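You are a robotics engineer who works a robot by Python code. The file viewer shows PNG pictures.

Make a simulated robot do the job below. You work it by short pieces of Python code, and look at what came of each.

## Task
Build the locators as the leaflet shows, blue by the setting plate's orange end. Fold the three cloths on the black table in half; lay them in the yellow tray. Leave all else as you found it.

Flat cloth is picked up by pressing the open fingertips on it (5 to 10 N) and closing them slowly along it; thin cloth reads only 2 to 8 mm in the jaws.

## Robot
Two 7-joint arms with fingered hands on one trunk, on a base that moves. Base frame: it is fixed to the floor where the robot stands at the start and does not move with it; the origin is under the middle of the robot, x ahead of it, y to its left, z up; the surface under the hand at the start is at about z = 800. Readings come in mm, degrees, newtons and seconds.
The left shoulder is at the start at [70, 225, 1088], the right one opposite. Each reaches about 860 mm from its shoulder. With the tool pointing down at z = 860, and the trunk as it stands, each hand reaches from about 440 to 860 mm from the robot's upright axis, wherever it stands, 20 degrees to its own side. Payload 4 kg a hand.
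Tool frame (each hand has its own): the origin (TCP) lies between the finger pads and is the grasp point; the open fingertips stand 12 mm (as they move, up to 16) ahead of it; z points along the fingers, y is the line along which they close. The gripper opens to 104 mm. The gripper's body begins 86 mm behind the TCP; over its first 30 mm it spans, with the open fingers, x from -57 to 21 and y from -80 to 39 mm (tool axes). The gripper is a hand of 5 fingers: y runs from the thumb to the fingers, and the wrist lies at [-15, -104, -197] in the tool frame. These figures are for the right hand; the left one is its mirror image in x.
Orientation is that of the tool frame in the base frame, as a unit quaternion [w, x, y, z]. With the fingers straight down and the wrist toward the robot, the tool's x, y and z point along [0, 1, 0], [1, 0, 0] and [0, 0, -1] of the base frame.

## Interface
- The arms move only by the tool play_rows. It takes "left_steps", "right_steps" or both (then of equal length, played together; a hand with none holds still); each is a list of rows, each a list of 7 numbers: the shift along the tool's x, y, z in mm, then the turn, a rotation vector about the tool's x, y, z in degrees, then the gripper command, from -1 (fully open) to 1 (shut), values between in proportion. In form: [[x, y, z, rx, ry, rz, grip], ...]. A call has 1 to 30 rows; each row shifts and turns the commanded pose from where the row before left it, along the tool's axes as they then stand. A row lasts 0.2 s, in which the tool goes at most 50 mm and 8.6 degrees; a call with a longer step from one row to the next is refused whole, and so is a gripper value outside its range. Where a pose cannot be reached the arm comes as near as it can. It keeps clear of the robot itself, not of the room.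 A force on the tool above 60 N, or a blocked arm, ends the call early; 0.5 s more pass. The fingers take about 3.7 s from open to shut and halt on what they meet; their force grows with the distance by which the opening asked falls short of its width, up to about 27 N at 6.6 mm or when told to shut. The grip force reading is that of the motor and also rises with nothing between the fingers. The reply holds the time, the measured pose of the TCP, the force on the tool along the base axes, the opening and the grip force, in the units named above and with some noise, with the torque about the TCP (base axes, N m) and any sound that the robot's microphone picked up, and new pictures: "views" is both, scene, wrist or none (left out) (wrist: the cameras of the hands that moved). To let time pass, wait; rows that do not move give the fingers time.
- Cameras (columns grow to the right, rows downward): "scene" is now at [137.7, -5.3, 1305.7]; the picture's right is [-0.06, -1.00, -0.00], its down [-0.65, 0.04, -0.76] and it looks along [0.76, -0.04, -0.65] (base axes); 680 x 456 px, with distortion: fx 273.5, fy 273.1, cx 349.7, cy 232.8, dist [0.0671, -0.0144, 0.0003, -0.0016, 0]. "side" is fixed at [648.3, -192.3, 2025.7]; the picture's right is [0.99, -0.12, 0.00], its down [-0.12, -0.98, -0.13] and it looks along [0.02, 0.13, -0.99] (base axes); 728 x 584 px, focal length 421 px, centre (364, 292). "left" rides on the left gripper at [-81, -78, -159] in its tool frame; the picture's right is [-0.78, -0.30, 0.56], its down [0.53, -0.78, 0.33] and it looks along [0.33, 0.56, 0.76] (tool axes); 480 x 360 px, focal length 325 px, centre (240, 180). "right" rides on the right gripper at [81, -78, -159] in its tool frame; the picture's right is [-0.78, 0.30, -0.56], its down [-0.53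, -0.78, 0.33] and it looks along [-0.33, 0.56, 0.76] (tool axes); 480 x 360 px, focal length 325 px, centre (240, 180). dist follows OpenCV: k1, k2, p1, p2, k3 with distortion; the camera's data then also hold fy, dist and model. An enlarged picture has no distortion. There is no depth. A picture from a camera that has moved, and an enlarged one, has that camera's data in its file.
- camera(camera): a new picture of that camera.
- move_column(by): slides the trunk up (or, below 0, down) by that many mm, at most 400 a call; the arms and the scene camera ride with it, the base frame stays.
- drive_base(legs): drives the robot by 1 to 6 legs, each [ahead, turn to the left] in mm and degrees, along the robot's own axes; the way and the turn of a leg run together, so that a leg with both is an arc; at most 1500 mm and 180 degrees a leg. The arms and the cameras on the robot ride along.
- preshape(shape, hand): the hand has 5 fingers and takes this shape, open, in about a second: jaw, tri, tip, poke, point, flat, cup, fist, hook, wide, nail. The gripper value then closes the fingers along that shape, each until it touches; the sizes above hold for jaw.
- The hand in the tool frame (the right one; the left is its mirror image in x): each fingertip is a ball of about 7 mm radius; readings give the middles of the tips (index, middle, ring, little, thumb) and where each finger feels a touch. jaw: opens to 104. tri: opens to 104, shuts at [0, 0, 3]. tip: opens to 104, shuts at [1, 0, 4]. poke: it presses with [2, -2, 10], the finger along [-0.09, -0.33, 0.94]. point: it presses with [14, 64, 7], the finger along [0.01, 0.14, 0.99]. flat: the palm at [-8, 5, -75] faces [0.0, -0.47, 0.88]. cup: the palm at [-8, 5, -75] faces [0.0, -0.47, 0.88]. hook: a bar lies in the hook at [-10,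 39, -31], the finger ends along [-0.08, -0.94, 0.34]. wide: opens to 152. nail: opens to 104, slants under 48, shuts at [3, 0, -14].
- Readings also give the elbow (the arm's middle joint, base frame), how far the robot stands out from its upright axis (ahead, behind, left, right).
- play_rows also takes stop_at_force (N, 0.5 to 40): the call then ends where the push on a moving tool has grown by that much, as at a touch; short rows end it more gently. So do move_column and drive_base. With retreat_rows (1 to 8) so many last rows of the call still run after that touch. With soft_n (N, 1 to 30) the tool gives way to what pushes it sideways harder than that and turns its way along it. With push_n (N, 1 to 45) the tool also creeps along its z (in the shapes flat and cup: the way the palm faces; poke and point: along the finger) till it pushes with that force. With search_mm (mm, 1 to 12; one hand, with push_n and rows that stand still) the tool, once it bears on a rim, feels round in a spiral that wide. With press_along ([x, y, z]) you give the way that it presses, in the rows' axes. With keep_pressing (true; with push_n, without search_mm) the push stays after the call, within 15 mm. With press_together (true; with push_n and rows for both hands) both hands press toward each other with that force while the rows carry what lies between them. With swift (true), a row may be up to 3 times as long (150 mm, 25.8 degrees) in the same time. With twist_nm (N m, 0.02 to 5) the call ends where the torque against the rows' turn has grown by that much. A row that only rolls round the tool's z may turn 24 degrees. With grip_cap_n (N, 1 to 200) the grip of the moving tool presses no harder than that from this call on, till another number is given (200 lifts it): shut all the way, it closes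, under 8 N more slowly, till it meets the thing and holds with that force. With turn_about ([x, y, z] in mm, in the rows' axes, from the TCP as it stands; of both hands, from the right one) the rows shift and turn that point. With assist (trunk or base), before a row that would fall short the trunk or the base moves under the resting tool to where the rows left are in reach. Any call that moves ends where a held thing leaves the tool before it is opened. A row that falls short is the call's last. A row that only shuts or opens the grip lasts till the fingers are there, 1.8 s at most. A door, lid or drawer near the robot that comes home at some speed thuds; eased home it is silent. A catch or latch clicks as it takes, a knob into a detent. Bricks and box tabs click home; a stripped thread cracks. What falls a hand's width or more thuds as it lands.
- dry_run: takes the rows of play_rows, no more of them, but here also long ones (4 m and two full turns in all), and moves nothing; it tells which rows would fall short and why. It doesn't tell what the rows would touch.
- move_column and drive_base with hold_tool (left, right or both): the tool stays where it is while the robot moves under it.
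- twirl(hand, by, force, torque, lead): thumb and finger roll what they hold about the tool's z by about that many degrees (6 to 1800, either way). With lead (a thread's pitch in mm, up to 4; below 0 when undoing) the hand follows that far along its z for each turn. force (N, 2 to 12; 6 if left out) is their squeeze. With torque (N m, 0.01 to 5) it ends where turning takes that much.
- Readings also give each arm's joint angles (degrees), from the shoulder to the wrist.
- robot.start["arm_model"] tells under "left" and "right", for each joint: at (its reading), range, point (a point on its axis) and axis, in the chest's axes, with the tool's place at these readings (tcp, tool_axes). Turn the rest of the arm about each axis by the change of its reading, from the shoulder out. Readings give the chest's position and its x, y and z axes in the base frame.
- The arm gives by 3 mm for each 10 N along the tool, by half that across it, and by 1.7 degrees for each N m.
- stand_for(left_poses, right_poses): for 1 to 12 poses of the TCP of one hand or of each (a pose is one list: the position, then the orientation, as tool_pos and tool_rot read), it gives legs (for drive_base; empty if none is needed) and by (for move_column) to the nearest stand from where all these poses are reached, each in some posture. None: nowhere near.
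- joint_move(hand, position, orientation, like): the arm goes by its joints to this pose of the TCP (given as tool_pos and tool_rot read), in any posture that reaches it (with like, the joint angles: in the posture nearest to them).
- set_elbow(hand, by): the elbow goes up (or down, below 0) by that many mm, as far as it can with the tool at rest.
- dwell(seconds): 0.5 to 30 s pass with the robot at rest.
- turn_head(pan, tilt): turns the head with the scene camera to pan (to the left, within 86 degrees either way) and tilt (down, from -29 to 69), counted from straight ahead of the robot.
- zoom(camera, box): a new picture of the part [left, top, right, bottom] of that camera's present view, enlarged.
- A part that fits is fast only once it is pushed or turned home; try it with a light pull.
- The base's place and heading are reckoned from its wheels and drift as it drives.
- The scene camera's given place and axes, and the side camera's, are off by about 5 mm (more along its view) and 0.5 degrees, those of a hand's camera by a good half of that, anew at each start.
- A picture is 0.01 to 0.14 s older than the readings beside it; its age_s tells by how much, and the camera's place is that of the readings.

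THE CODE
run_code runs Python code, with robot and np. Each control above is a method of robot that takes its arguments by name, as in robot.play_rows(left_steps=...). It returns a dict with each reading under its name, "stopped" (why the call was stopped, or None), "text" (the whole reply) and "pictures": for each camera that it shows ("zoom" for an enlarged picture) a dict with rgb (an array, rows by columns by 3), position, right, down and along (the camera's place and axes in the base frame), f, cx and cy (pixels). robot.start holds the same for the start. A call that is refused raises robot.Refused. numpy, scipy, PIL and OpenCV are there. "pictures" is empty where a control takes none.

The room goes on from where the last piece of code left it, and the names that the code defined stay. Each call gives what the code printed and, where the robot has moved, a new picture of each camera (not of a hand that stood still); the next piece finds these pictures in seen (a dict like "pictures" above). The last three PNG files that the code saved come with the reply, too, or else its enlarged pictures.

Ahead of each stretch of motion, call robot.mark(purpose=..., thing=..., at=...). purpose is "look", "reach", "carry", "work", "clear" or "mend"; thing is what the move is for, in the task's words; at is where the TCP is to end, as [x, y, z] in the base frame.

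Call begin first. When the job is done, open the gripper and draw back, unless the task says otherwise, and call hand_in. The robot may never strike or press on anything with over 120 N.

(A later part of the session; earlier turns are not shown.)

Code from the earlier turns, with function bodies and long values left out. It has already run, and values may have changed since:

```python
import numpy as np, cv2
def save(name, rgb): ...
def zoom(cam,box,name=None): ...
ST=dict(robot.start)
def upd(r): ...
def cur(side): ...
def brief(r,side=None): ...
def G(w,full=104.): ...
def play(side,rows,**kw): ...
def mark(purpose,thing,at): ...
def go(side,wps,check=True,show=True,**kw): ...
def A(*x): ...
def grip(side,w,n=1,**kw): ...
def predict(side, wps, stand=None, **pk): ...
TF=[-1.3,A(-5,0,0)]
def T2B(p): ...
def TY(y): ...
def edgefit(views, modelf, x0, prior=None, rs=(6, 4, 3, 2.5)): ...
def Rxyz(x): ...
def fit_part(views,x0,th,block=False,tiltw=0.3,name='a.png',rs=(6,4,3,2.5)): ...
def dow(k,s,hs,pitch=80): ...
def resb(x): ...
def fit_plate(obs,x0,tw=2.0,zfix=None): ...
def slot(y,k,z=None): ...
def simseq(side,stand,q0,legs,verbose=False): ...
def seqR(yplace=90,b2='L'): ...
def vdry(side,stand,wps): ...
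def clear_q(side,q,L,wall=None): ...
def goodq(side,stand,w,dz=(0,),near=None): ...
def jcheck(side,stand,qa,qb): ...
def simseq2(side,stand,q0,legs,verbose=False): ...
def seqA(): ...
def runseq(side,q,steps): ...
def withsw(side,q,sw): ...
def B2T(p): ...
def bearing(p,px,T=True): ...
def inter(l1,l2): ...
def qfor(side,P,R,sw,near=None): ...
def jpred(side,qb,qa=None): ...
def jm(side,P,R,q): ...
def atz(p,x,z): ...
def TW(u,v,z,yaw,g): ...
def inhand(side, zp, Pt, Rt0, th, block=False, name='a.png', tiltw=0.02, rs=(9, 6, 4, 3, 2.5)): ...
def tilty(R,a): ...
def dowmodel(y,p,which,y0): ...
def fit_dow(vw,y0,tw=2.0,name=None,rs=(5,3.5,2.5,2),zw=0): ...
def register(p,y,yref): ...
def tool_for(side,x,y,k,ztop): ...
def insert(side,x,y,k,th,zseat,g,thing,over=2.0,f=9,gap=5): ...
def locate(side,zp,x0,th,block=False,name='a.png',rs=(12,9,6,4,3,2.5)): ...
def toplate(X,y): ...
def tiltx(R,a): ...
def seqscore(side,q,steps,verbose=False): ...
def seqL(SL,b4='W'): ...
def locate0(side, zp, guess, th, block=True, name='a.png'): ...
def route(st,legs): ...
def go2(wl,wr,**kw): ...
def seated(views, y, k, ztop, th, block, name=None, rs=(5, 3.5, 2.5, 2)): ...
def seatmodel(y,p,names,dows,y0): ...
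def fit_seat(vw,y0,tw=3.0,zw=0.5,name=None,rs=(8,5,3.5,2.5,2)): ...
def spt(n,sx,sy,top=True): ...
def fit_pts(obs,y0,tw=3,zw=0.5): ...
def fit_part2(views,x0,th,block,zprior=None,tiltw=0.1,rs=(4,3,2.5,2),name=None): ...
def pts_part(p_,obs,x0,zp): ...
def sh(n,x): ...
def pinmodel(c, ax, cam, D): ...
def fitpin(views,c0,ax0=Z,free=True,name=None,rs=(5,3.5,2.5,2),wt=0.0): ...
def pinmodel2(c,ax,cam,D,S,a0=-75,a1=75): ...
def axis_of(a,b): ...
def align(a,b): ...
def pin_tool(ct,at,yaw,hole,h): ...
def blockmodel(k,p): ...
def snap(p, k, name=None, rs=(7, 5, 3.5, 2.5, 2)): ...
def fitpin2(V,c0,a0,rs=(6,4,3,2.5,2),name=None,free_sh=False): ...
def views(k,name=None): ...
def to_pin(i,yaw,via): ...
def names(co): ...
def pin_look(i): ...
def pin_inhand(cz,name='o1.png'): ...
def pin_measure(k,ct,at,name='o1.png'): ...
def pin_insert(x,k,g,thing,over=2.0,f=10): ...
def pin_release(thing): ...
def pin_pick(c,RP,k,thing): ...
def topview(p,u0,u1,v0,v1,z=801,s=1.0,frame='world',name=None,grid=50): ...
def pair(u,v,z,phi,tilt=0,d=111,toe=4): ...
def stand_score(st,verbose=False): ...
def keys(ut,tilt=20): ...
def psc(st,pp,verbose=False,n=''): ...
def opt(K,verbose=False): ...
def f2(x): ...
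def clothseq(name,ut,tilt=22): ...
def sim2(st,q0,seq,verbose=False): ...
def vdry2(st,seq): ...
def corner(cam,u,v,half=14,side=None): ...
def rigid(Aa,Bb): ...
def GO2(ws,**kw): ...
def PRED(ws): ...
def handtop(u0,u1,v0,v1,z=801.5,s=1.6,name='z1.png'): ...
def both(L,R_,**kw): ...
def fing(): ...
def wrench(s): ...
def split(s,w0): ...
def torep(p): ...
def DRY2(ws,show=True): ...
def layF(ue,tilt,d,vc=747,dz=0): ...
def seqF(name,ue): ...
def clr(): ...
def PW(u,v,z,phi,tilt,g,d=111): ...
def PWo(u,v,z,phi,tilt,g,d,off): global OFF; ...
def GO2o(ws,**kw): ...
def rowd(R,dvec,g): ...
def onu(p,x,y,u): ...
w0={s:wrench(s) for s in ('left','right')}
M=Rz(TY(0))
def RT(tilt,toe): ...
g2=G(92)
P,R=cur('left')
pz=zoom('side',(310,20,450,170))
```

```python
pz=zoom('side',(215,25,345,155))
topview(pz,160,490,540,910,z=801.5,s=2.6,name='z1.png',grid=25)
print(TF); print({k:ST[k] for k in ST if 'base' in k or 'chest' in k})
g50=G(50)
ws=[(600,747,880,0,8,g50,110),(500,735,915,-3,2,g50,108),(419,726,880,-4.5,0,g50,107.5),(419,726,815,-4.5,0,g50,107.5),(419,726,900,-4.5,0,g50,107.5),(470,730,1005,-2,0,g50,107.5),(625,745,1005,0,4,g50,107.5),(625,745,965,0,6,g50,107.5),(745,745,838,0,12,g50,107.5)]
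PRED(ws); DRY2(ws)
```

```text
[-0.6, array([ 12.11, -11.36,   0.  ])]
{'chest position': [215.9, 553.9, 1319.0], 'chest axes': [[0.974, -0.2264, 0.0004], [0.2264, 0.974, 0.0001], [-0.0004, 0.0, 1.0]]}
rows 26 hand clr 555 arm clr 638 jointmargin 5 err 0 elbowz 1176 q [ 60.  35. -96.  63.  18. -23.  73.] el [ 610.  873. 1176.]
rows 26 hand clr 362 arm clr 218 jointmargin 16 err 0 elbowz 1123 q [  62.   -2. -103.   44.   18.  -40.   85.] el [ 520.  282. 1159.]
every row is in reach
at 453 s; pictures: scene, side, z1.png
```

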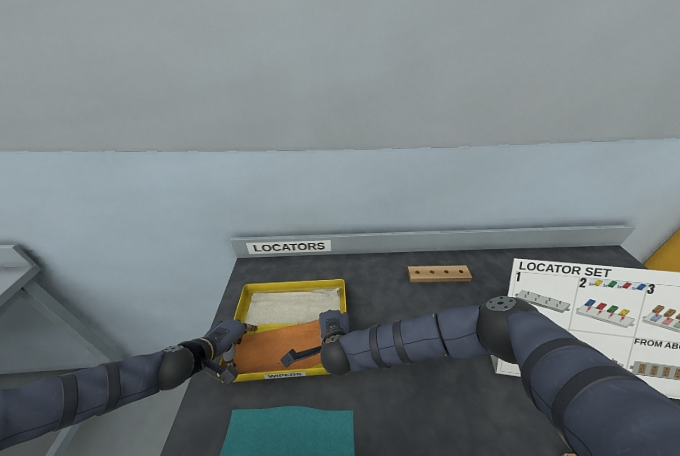

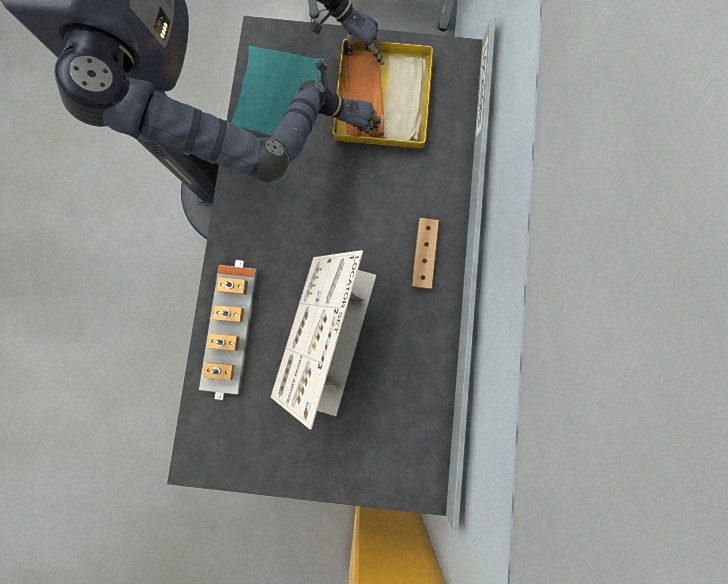

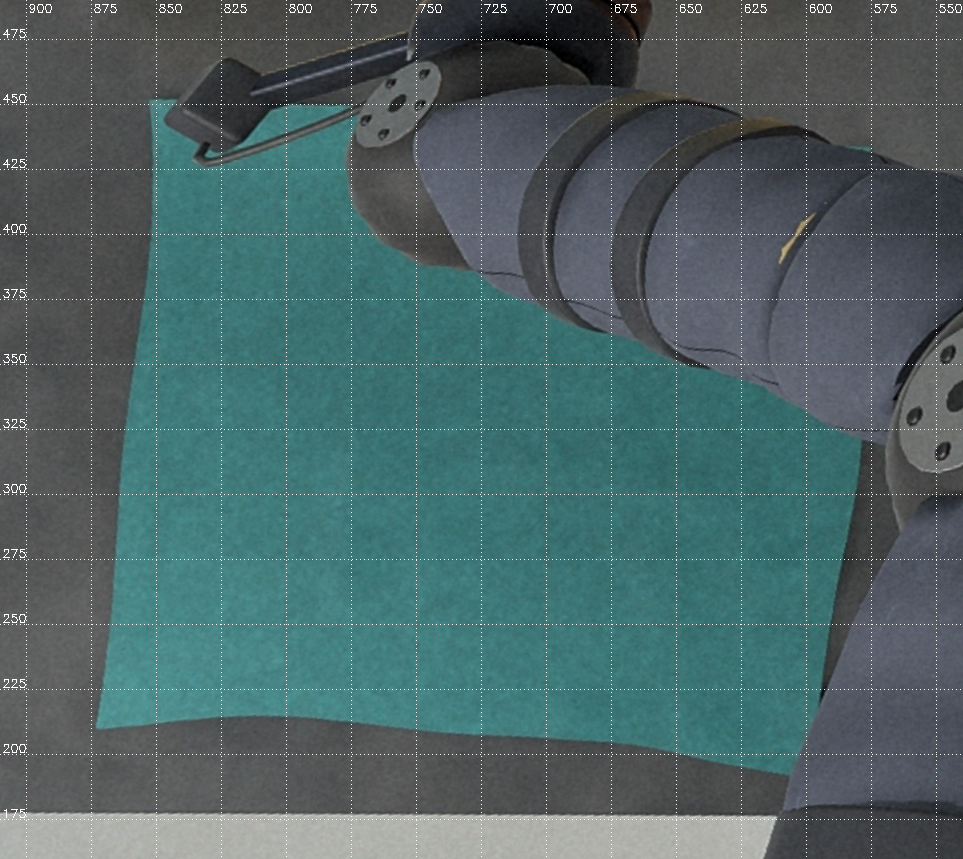

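```python
mark('clear','orange cloth',T2B(A(420,721,885))); clr()
PL,RL=cur('left'); PR,RR=cur('right')
Wl=[(PL+M@A(4,-2,30),RL,g2)]+[PW(*w)[0] for w in [(580,743,895,-1,6,g50,108),(490,728,905,-4,2,g50,107.5),(420,721,885,-5,0,g50,107.5)]]
Wr=[(PR+M@A(0,2,30),RR,G(22))]+[PW(*w)[1] for w in [(580,743,895,-1,6,g50,108),(490,728,905,-4,2,g50,107.5),(420,721,885,-5,0,g50,107.5)]]
predict('left',Wl); predict('right',Wr)
r=go2(Wl,Wr,vmax=30); fing()
pz=zoom('side',(310,20,450,170))
topview(pz,480,810,560,930,z=806,s=2.5,name='z1.png',grid=25)
pz2=zoom('scene',(205,270,365,390),'z3.png')
```

```text
rows 8 hand clr 570 arm clr 661 jointmargin 15 err 0 elbowz 1206 q [  55.   68. -107.  129.    2.  -53.   85.] el [ 513. 1022. 1232.]
rows 8 hand clr 369 arm clr 217 jointmargin 20 err 0 elbowz 1148 q [  59.   15. -113.  117.   15.  -95.  113.] el [ 486.  193. 1148.]
11 rows
stopped: None t 455.7
left [625.5 691.8 882.6] yaw -25.7 z [ 0. -0. -1.] F [-0.8, -2.5, -0.6] w 48.8 f 0.0 q [53.6, 67.7, -105.9, 128.9, 1.8, -52.6, 85.0] el [512.0, 1022.0, 1229.0]
right [556.2 487.5 882.7] yaw -11.8 z [ 0.01 -0.   -1.  ] F [1.2, -1.0, -1.1] w 49.9 f 0.0 q [58.7, 14.7, -112.7, 117.5, 13.5, -95.0, 113.0] el [484.0, 193.0, 1144.0]
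left [429.41 828.43 882.6 ] F [-0.8, -2.5, -0.6] w 48.8 f 0.0 tips [[0.1, 32.2, 4.2], [9.1, -4.5, -46.8], [-0.6, -32.5, 2.9]] touch None
right [410.47 613.52 882.7 ] F [1.2, -1.0, -1.1] w 49.9 f 0.0 tips [[9.3, 32.2, 4.2], [-8.9, 32.2, 3.9], [-0.1, -33.4, 3.2]] touch None
at 456 s; pictures: scene, right, left, side, z1.png, z3.png
```

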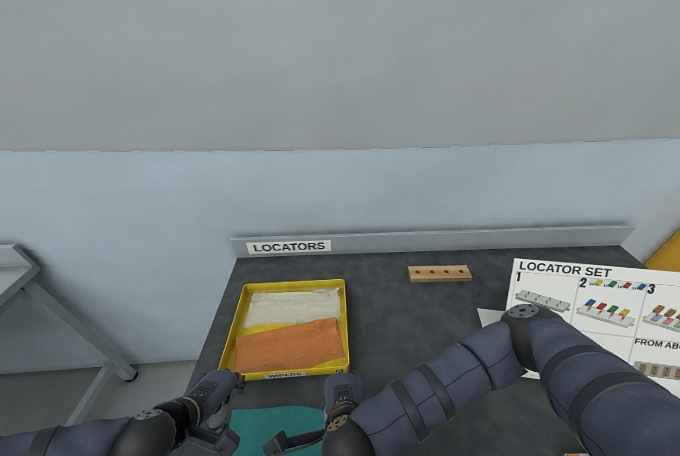

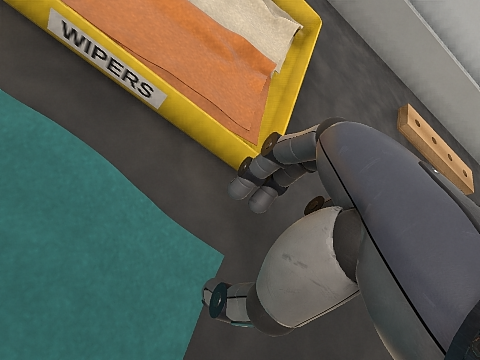

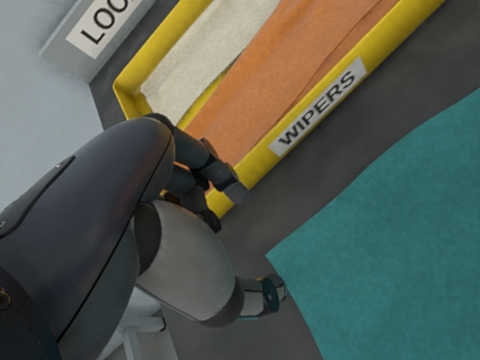

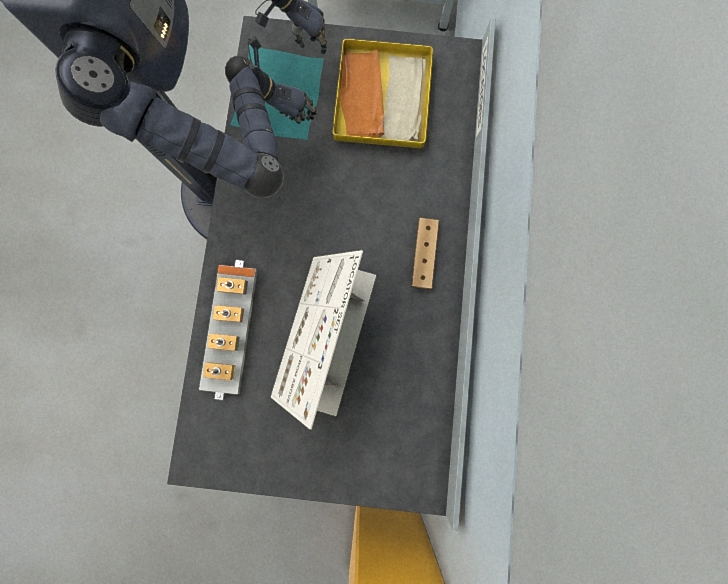

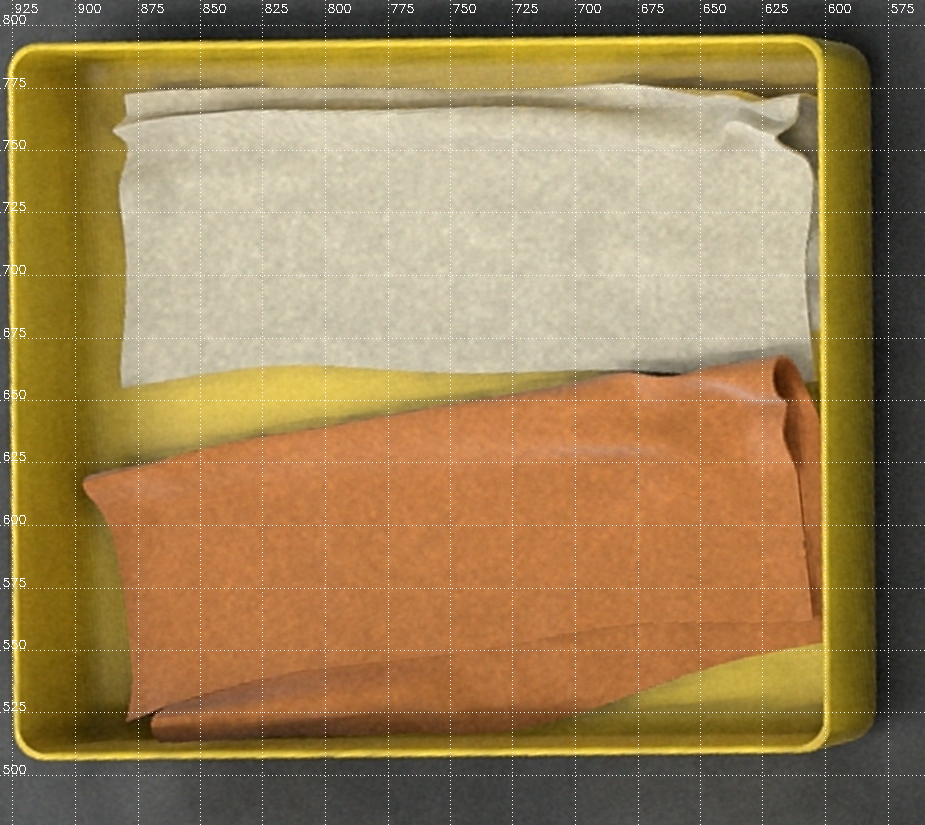

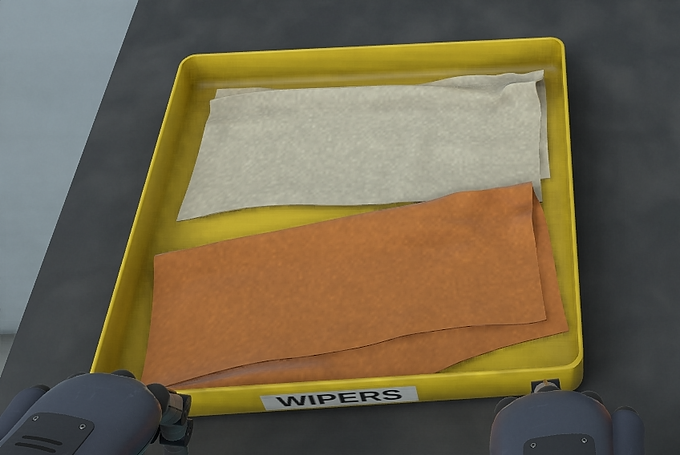

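```python
print(B2T(corner('left',267,255)),B2T(corner('right',224,255)))
mark('reach','teal cloth',T2B(A(330,721,883))); clr()
r=upd(robot.drive_base(legs=[[-90,0]])); brief(r); fing(); print(r['text'][:400])
```

```text
[452.85 857.43 801.5 ] [433.18 578.51 801.5 ]
stopped: None t 457.2
left [537.7 712.  883.6] yaw -25.9 z [ 0.01 -0.   -1.  ] F [-1.5, -2.1, -1.4] w 48.8 f 0.1 q [53.6, 67.7, -105.8, 128.8, 1.9, -52.6, 84.9] el [426.0, 1042.0, 1229.0]
right [467.4 507.9 884.3] yaw -11.9 z [ 0.01 -0.   -1.  ] F [1.1, -1.3, -0.2] w 49.9 f 0.1 q [58.8, 14.8, -112.5, 117.6, 13.8, -94.9, 112.8] el [396.0, 213.0, 1144.0]
left [339.32 827.26 883.6 ] F [-1.5, -2.1, -1.4] w 48.8 f 0.1 tips [[0.1, 32.2, 4.2], [9.1, -4.5, -46.8], [-0.6, -32.5, 2.9]] touch None
right [319.36 612.31 884.3 ] F [1.1, -1.3, -0.2] w 49.9 f 0.1 tips [[9.3, 32.2, 4.2], [-8.9, 32.2, 3.9], [-0.1, -33.4, 3.2]] touch None
time_s: 457.2
left_tool_pos: [537.7, 712.0, 883.6]
left_tool_rot: [0.003, 0.848, 0.531, 0.002]
left_wrist_force: [-1.5, -2.1, -1.4]
left_ft_torque: [0.45, -0.41, 0.15]
left_gripper_width: 48.8
left_finger_force: 0.1
left_shape: tip
left_fingertips: [[0.1, 32.2, 4.2], [9.1, -4.5, -46.8], [24.9, -6.9, -55.0], [37.4, -7.8, -62.0], [-0.6, -32.5, 2.9]]
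left_joint angles: [53.6, 67.7, -105.8, 128.8, 1.9
at 457 s; pictures: scene, right, left, side
```

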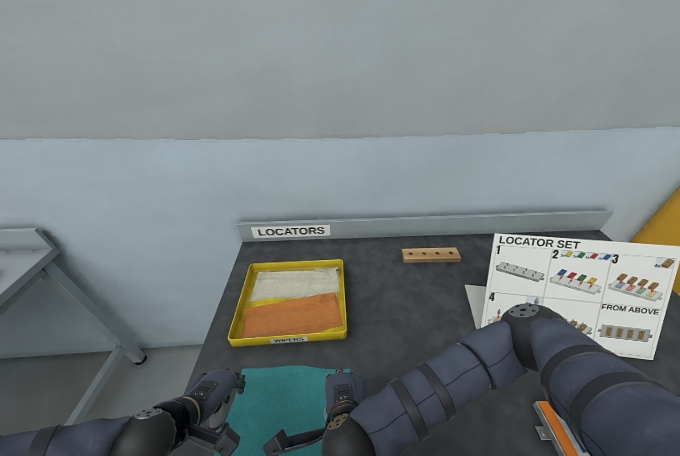

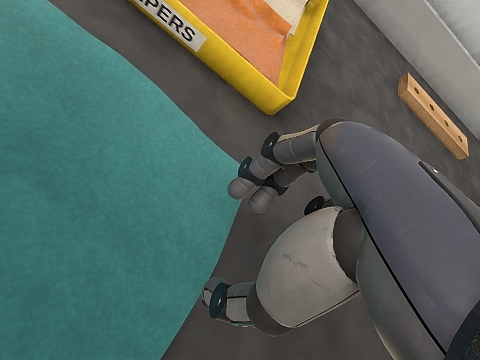

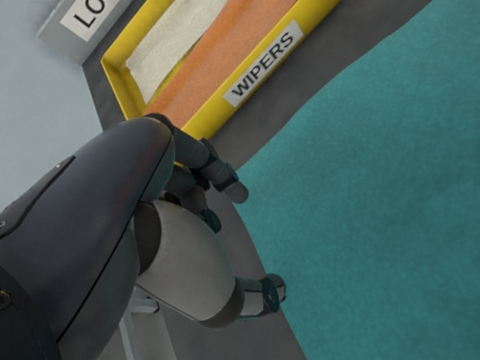

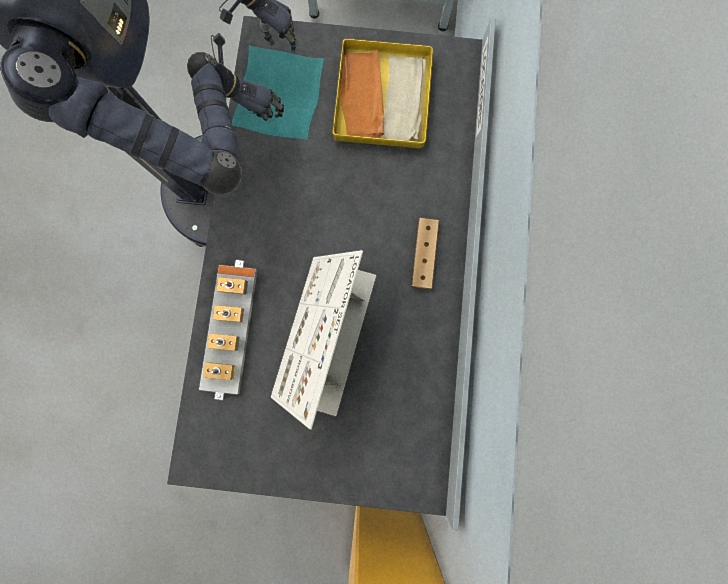

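```python
handtop(250,560,560,900,z=801.5,s=2.2,name='z2.png')
pz=zoom('side',(215,25,345,155))
topview(pz,160,490,540,910,z=801.5,s=2.6,name='z1.png',grid=25)
```

```text
at 457 s; pictures: z2.png, z1.png
```

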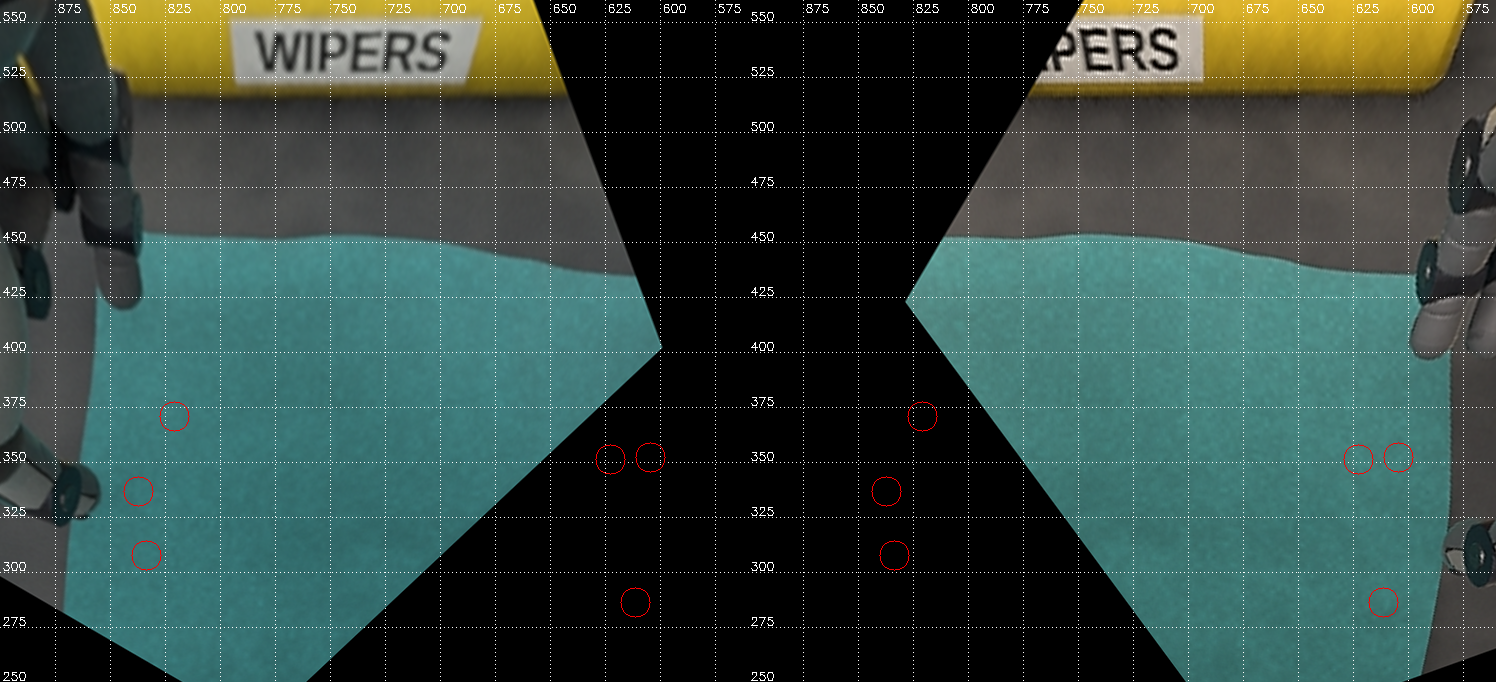

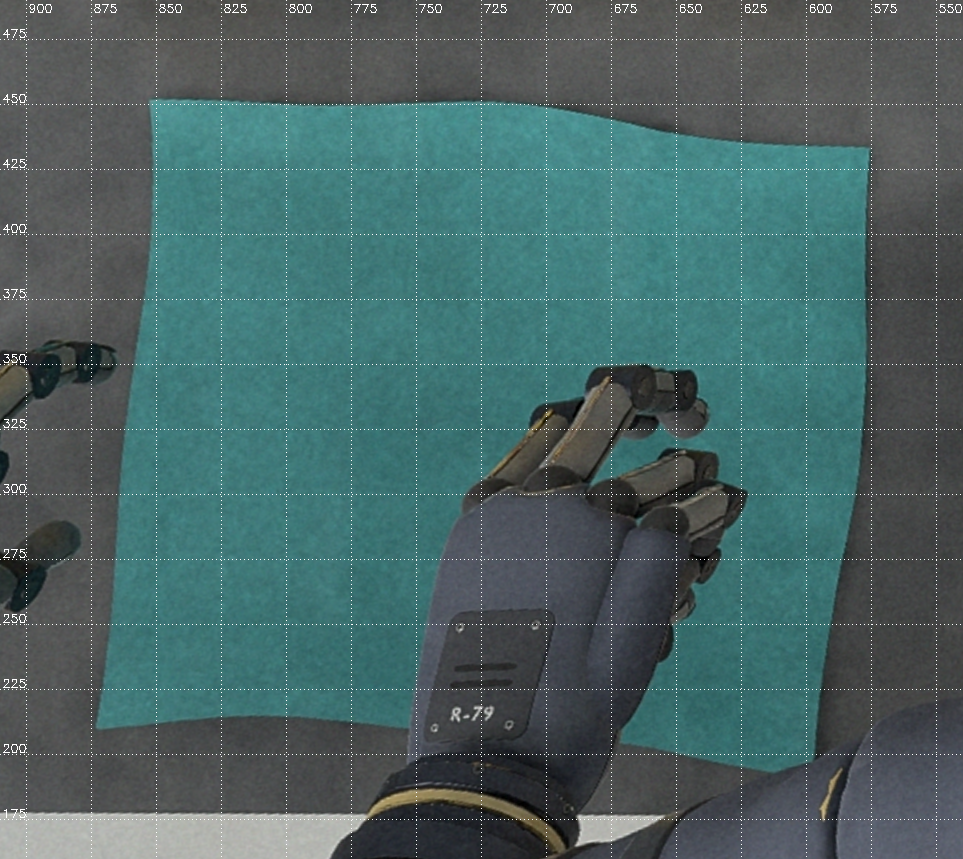

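```python
mark('reach','teal cloth',T2B(A(331,724.5,814))); clr()
r=GO2([(331,724.5,845,-4.5,0,g50,107.5),(331,724.5,817,-4.5,0,g50,107.5)],vmax=22); fing()
w0={s:wrench(s) for s in ('left','right')}
zz=[0,0,0,0,0,0,g50]
r=both([zz]*5,[zz]*5,push_n=7); brief(r); fing()
for s in w0: split(s,w0[s])
for s in ('left','right'):
    P,R=cur(s); print(s,[B2T(P+R@np.array(ST[s+'_fingertips'][i])).round(1) for i in (0,1,4)])
```

```text
5 rows
stopped: None t 458.5
left [541.  715.9 815.5] yaw -25.4 z [ 0. -0. -1.] F [-1.0, -2.6, -1.2] w 48.8 f 0.0 q [45.8, 62.0, -105.4, 117.4, -7.1, -48.0, 91.6] el [430.0, 1025.0, 1195.0]
right [473.8 512.  815.6] yaw -11.0 z [ 0.  0. -1.] F [0.8, -1.5, 0.5] w 49.9 f 0.1 q [53.9, 13.0, -116.3, 106.0, 8.9, -85.8, 113.6] el [384.0, 226.0, 1119.0]
left [341.6  831.83 815.5 ] F [-1.0, -2.6, -1.2] w 48.8 f 0.0 tips [[0.1, 32.2, 4.2], [9.1, -4.5, -46.8], [-0.6, -32.5, 2.9]] touch None
right [324.61 617.81 815.6 ] F [0.8, -1.5, 0.5] w 49.9 f 0.1 tips [[9.3, 32.2, 4.2], [-8.9, 32.2, 3.9], [-0.1, -33.4, 3.2]] touch None
stopped: None t 460.0
left [540.8 715.5 812.3] yaw -25.3 z [ 0. -0. -1.] F [0.9, -1.8, 5.9] w 49.9 f 0.0 q [45.3, 61.5, -105.1, 116.7, -7.4, -48.0, 91.8] el [431.0, 1024.0, 1192.0]
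right [473.8 511.5 812.3] yaw -11.1 z [ 0.01 -0.   -1.  ] F [2.4, -1.7, 7.6] w 49.9 f 0.0 q [53.4, 13.0, -116.4, 105.4, 8.1, -85.6, 113.8] el [382.0, 226.0, 1117.0]
left [341.5  831.39 812.3 ] F [0.9, -1.8, 5.9] w 49.9 f 0.0 tips [[0.1, 32.2, 4.2], [9.1, -4.5, -46.8], [-0.6, -32.5, 2.9]] touch None
right [324.73 617.33 812.3 ] F [2.4, -1.7, 7.6] w 49.9 f 0.0 tips [[9.3, 32.2, 4.2], [-8.9, 32.2, 3.9], [-0.1, -33.4, 3.2]] touch None
left dF [1.9 0.8 7.1] load at tool x,y [ -1. -45.]
right dF [ 1.6 -0.2  7.1] load at tool x,y [-24. -27.]
left [array([373.1, 825. , 808.2]), array([338.8, 841.2, 859.1]), array([309.6, 837.3, 809.3])]
right [array([356.5, 628.1, 808.3]), array([357.3, 609.9, 808.6]), array([291.4, 615.7, 808.9])]
at 460 s; pictures: scene, right, left, side
```

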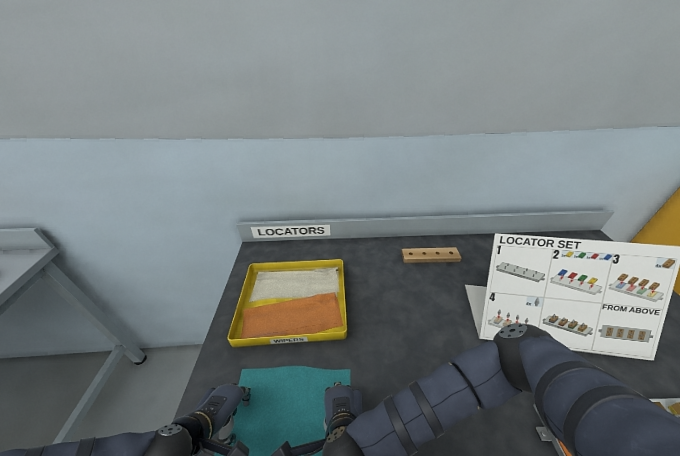

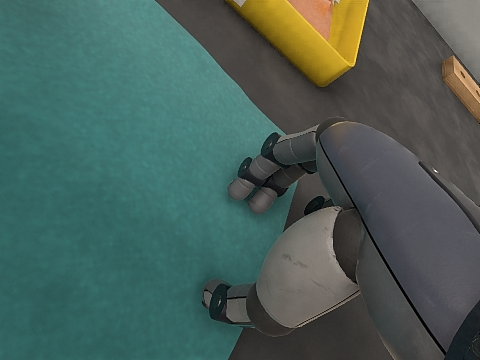

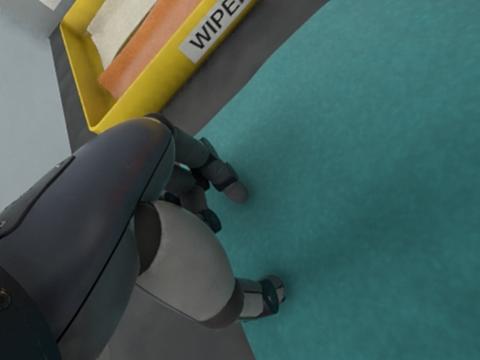

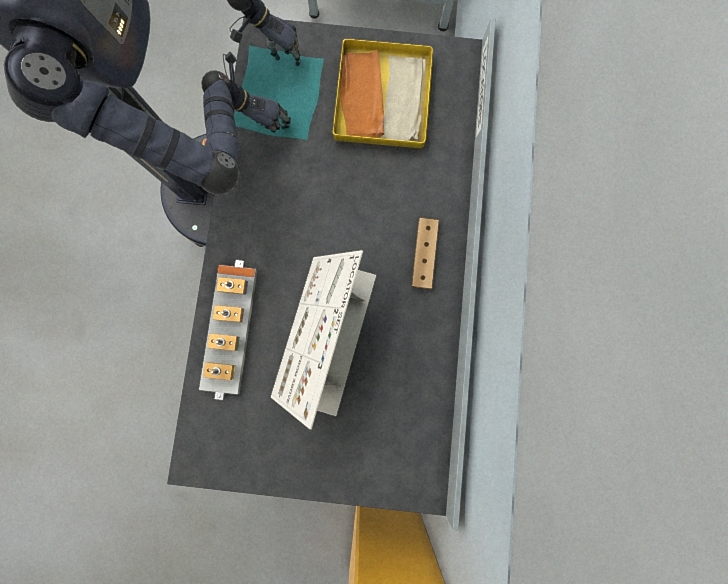

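```python
mark('work','teal cloth',T2B(A(333,724.5,813))); clr()
zc=[0,0,0,0,0,0,1.0]
r=both([zc]*3,[zc]*3,push_n=7); brief(r); fing()
for s in w0: split(s,w0[s])
a=zoom('left',(190,180,350,300))['rgb']; b=zoom('right',(130,180,290,300))['rgb']; save('z2.png',np.hstack([a,b]))
pz=zoom('side',(215,25,345,155))
topview(pz,160,490,540,910,z=801.5,s=2.6,name='z1.png',grid=25)
```

```text
stopped: None t 463.7
left [539.2 713.1 810.5] yaw -25.4 z [ 0.   -0.01 -1.  ] F [-1.1, -3.9, 7.2] w 5.9 f 14.3 q [44.7, 61.2, -104.8, 116.3, -7.8, -47.6, 92.1] el [430.0, 1023.0, 1190.0]
right [472.9 510.4 812. ] yaw -11.2 z [ 0.01 -0.   -1.  ] F [-0.1, -4.5, 8.6] w 5.3 f 21.5 q [53.2, 13.1, -116.3, 105.4, 7.8, -85.6, 113.8] el [381.0, 226.0, 1116.0]
left [340.52 828.68 810.5 ] F [-1.1, -3.9, 7.2] w 5.9 f 14.3 tips [[-3.4, -0.6, 1.4], [7.6, -1.8, -60.0], [1.3, -7.7, 1.0]] touch None
right [324.11 616.04 812.  ] F [-0.1, -4.5, 8.6] w 5.3 f 21.5 tips [[9.3, 6.7, 4.2], [-9.1, 11.4, 0.8], [-0.3, -0.3, -0.4]] touch [[6.0, 9.4, 12.3], None, None, None, None]
left dF [-0.1 -1.3  8.4] load at tool x,y [-20.  -9.]
right dF [-0.9 -3.   8.1] load at tool x,y [-19.   5.]
at 464 s; pictures: scene, right, left, side, z2.png, z1.png
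```

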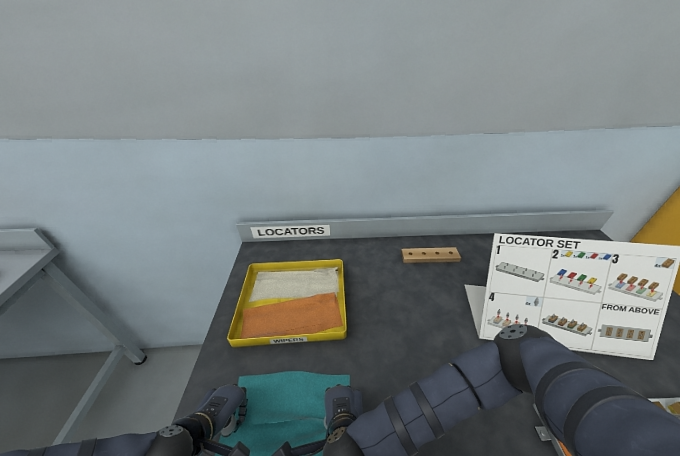

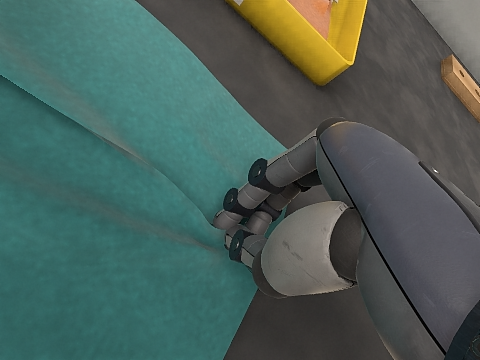

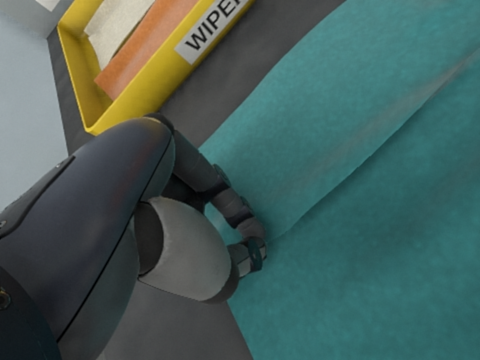

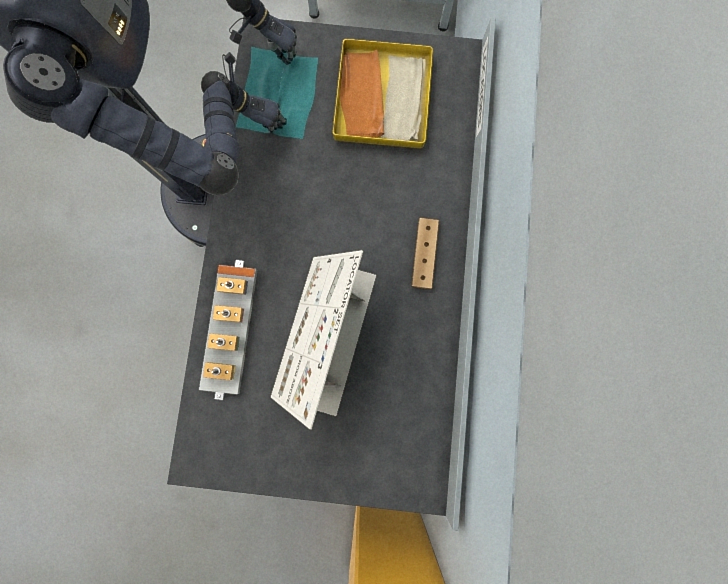

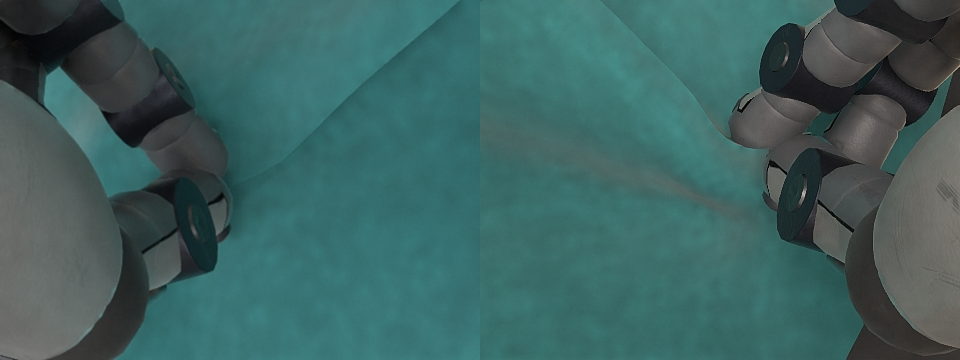

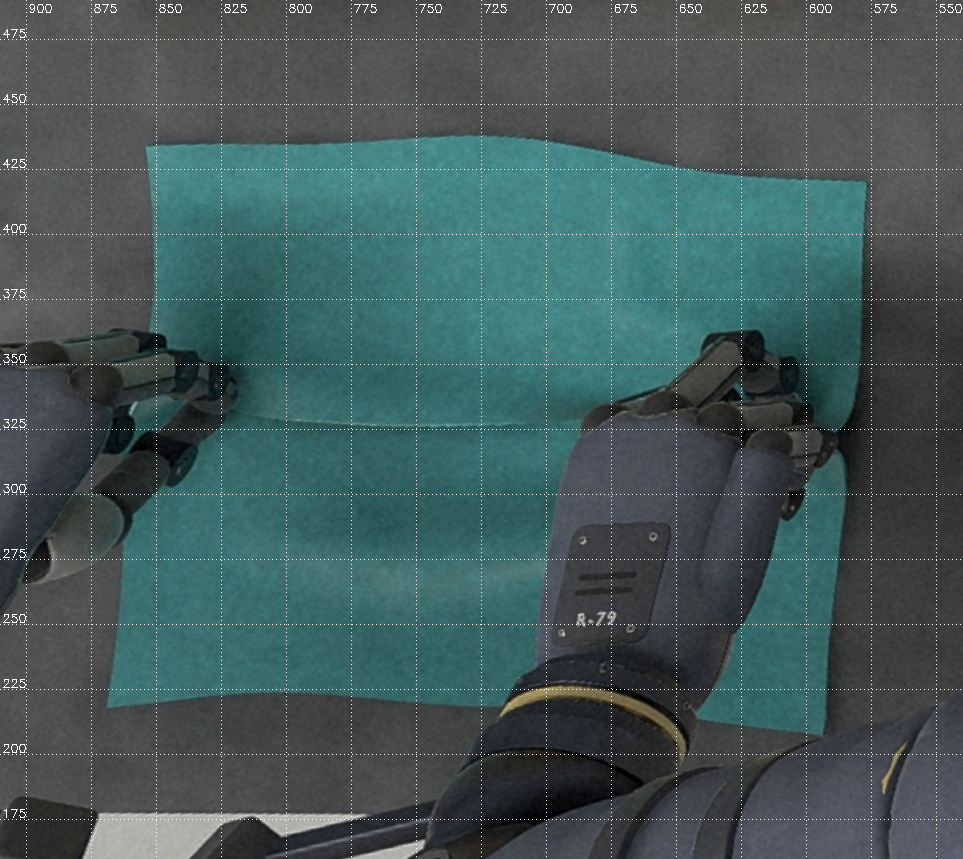

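```python
mark('carry','teal cloth',T2B(A(333,724,838))); clr()
RL=cur('left')[1]; RR=cur('right')[1]
r=both([rowd(RL,A(0,0,z_),1.0) for z_ in (4,6,8,9)],[rowd(RR,A(0,0,z_),1.0) for z_ in (4,6,8,9)]); brief(r); fing()
a=zoom('left',(190,180,350,300))['rgb']; b=zoom('right',(130,180,290,300))['rgb']; save('z2.png',np.hstack([a,b]))
pz=zoom('side',(215,25,345,155))
topview(pz,160,490,540,910,z=801.5,s=2.6,name='z1.png',grid=25)
```

```text
stopped: stopped in row 4 (left hand): the held thing left the tool; the commanded pose is now the measured one t 464.9
left [540.1 715.5 831.7] yaw -25.4 z [ 0. -0. -1.] F [0.4, -4.3, -1.4] w 0.0 f 3.1 q [46.4, 63.6, -104.3, 120.4, -5.0, -49.2, 89.4] el [427.0, 1031.0, 1202.0]
right [473.4 511.1 834.1] yaw -11.1 z [ 0. -0. -1.] F [0.0, -2.6, 0.3] w 4.8 f 22.1 q [54.5, 14.0, -114.5, 109.3, 9.6, -88.3, 112.4] el [384.0, 220.0, 1123.0]
left [340.82 831.22 831.7 ] F [0.4, -4.3, -1.4] w 0.0 f 3.1 tips [[-1.7, 3.9, 3.6], [8.1, -3.8, -47.3], [1.4, -8.9, 3.1]] touch None
right [324.43 616.84 834.1 ] F [0.0, -2.6, 0.3] w 4.8 f 22.1 tips [[4.2, 8.0, 3.6], [-10.3, 11.1, 1.0], [-2.6, 0.3, 0.2]] touch None
at 465 s; pictures: scene, right, left, side, z2.png, z1.png
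```

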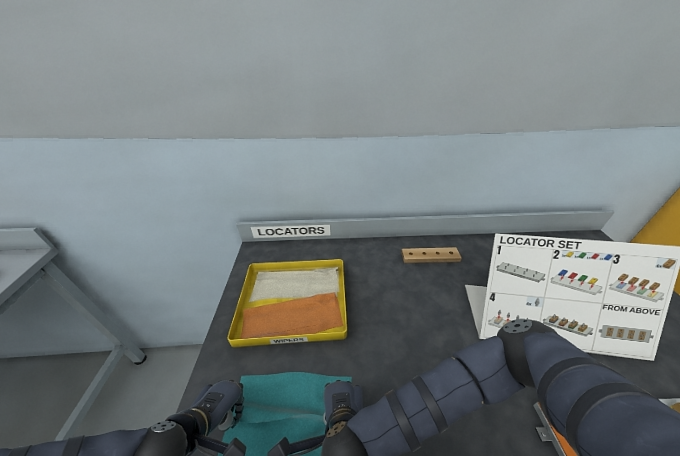

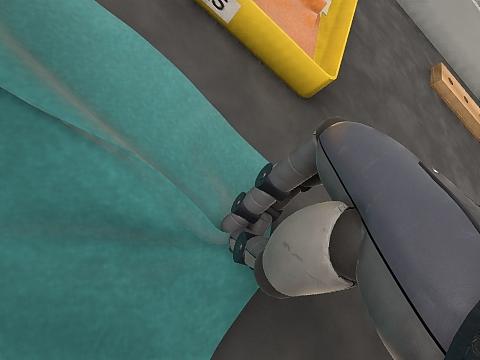

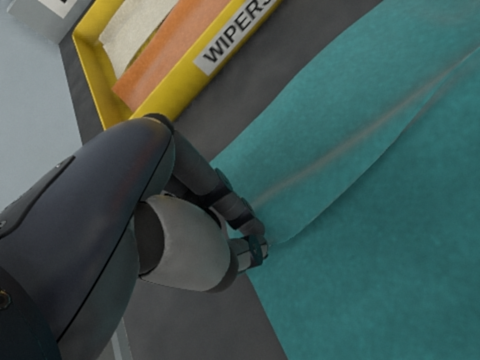

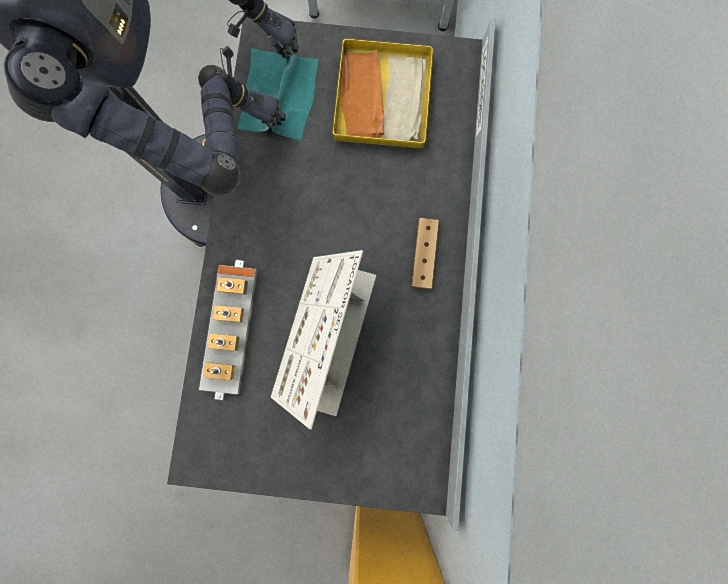

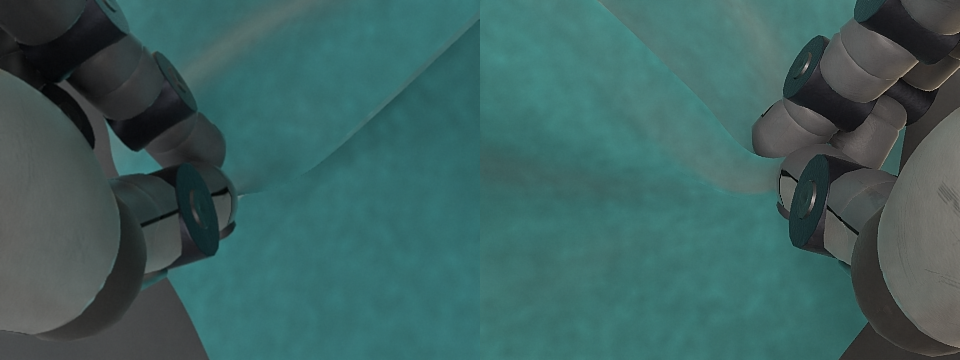

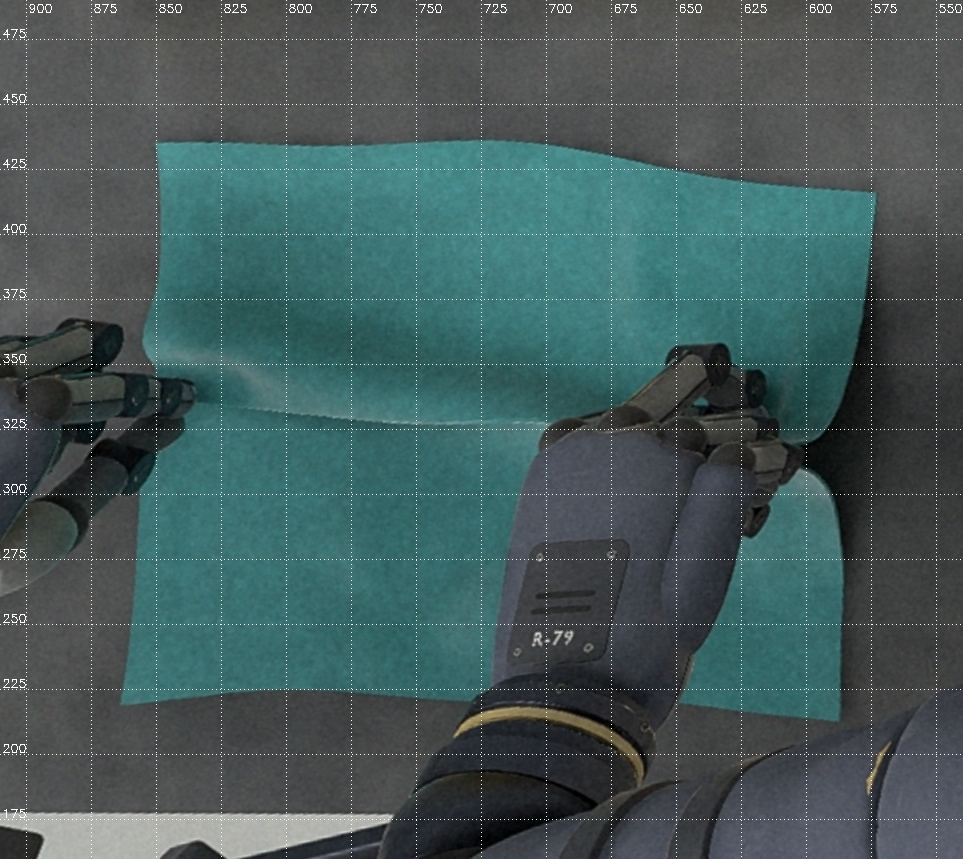

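```python
mark('mend','teal cloth',T2B(A(338,824,830))); clr()
P,R=cur('left'); Rl=PW(331,724.5,817,-4.5,0,g50,107.5)[0][1]
r=go('left',[(T2B(A(339,825,834)),Rl,G(52))],n=2); r=grip('left',52); fing()
p=zoom('left',(170,130,420,330),'z3.png')
handtop(250,450,560,900,z=801.5,s=2.2,name='z2.png')
pz=zoom('side',(250,35,330,115))
topview(pz,250,450,680,900,z=801.5,s=4,name='z1.png',grid=25)
```

```text
2 rows
stopped: None t 466.1
left [536.6 709.9 834.4] yaw -25.4 z [ 0. -0. -1.] F [-0.4, -3.0, 0.5] w 44.0 f 0.1 q [46.3, 63.0, -104.1, 121.2, -4.8, -50.7, 89.3] el [429.0, 1029.0, 1199.0]
left [338.73 825.05 834.3 ] F [-0.2, -2.9, 0.5] w 51.5 f 0.0 tips [[-0.3, 32.2, 3.9], [8.8, -3.6, -46.8], [-0.3, -33.3, 2.7]] touch None
right [324.51 616.96 834.1 ] F [0.1, -2.5, 0.3] w 4.6 f 21.7 tips [[4.2, 8.0, 3.6], [-10.3, 11.1, 1.0], [-2.6, 0.3, 0.2]] touch None
at 467 s; pictures: scene, left, side, z3.png, z2.png, z1.png
```

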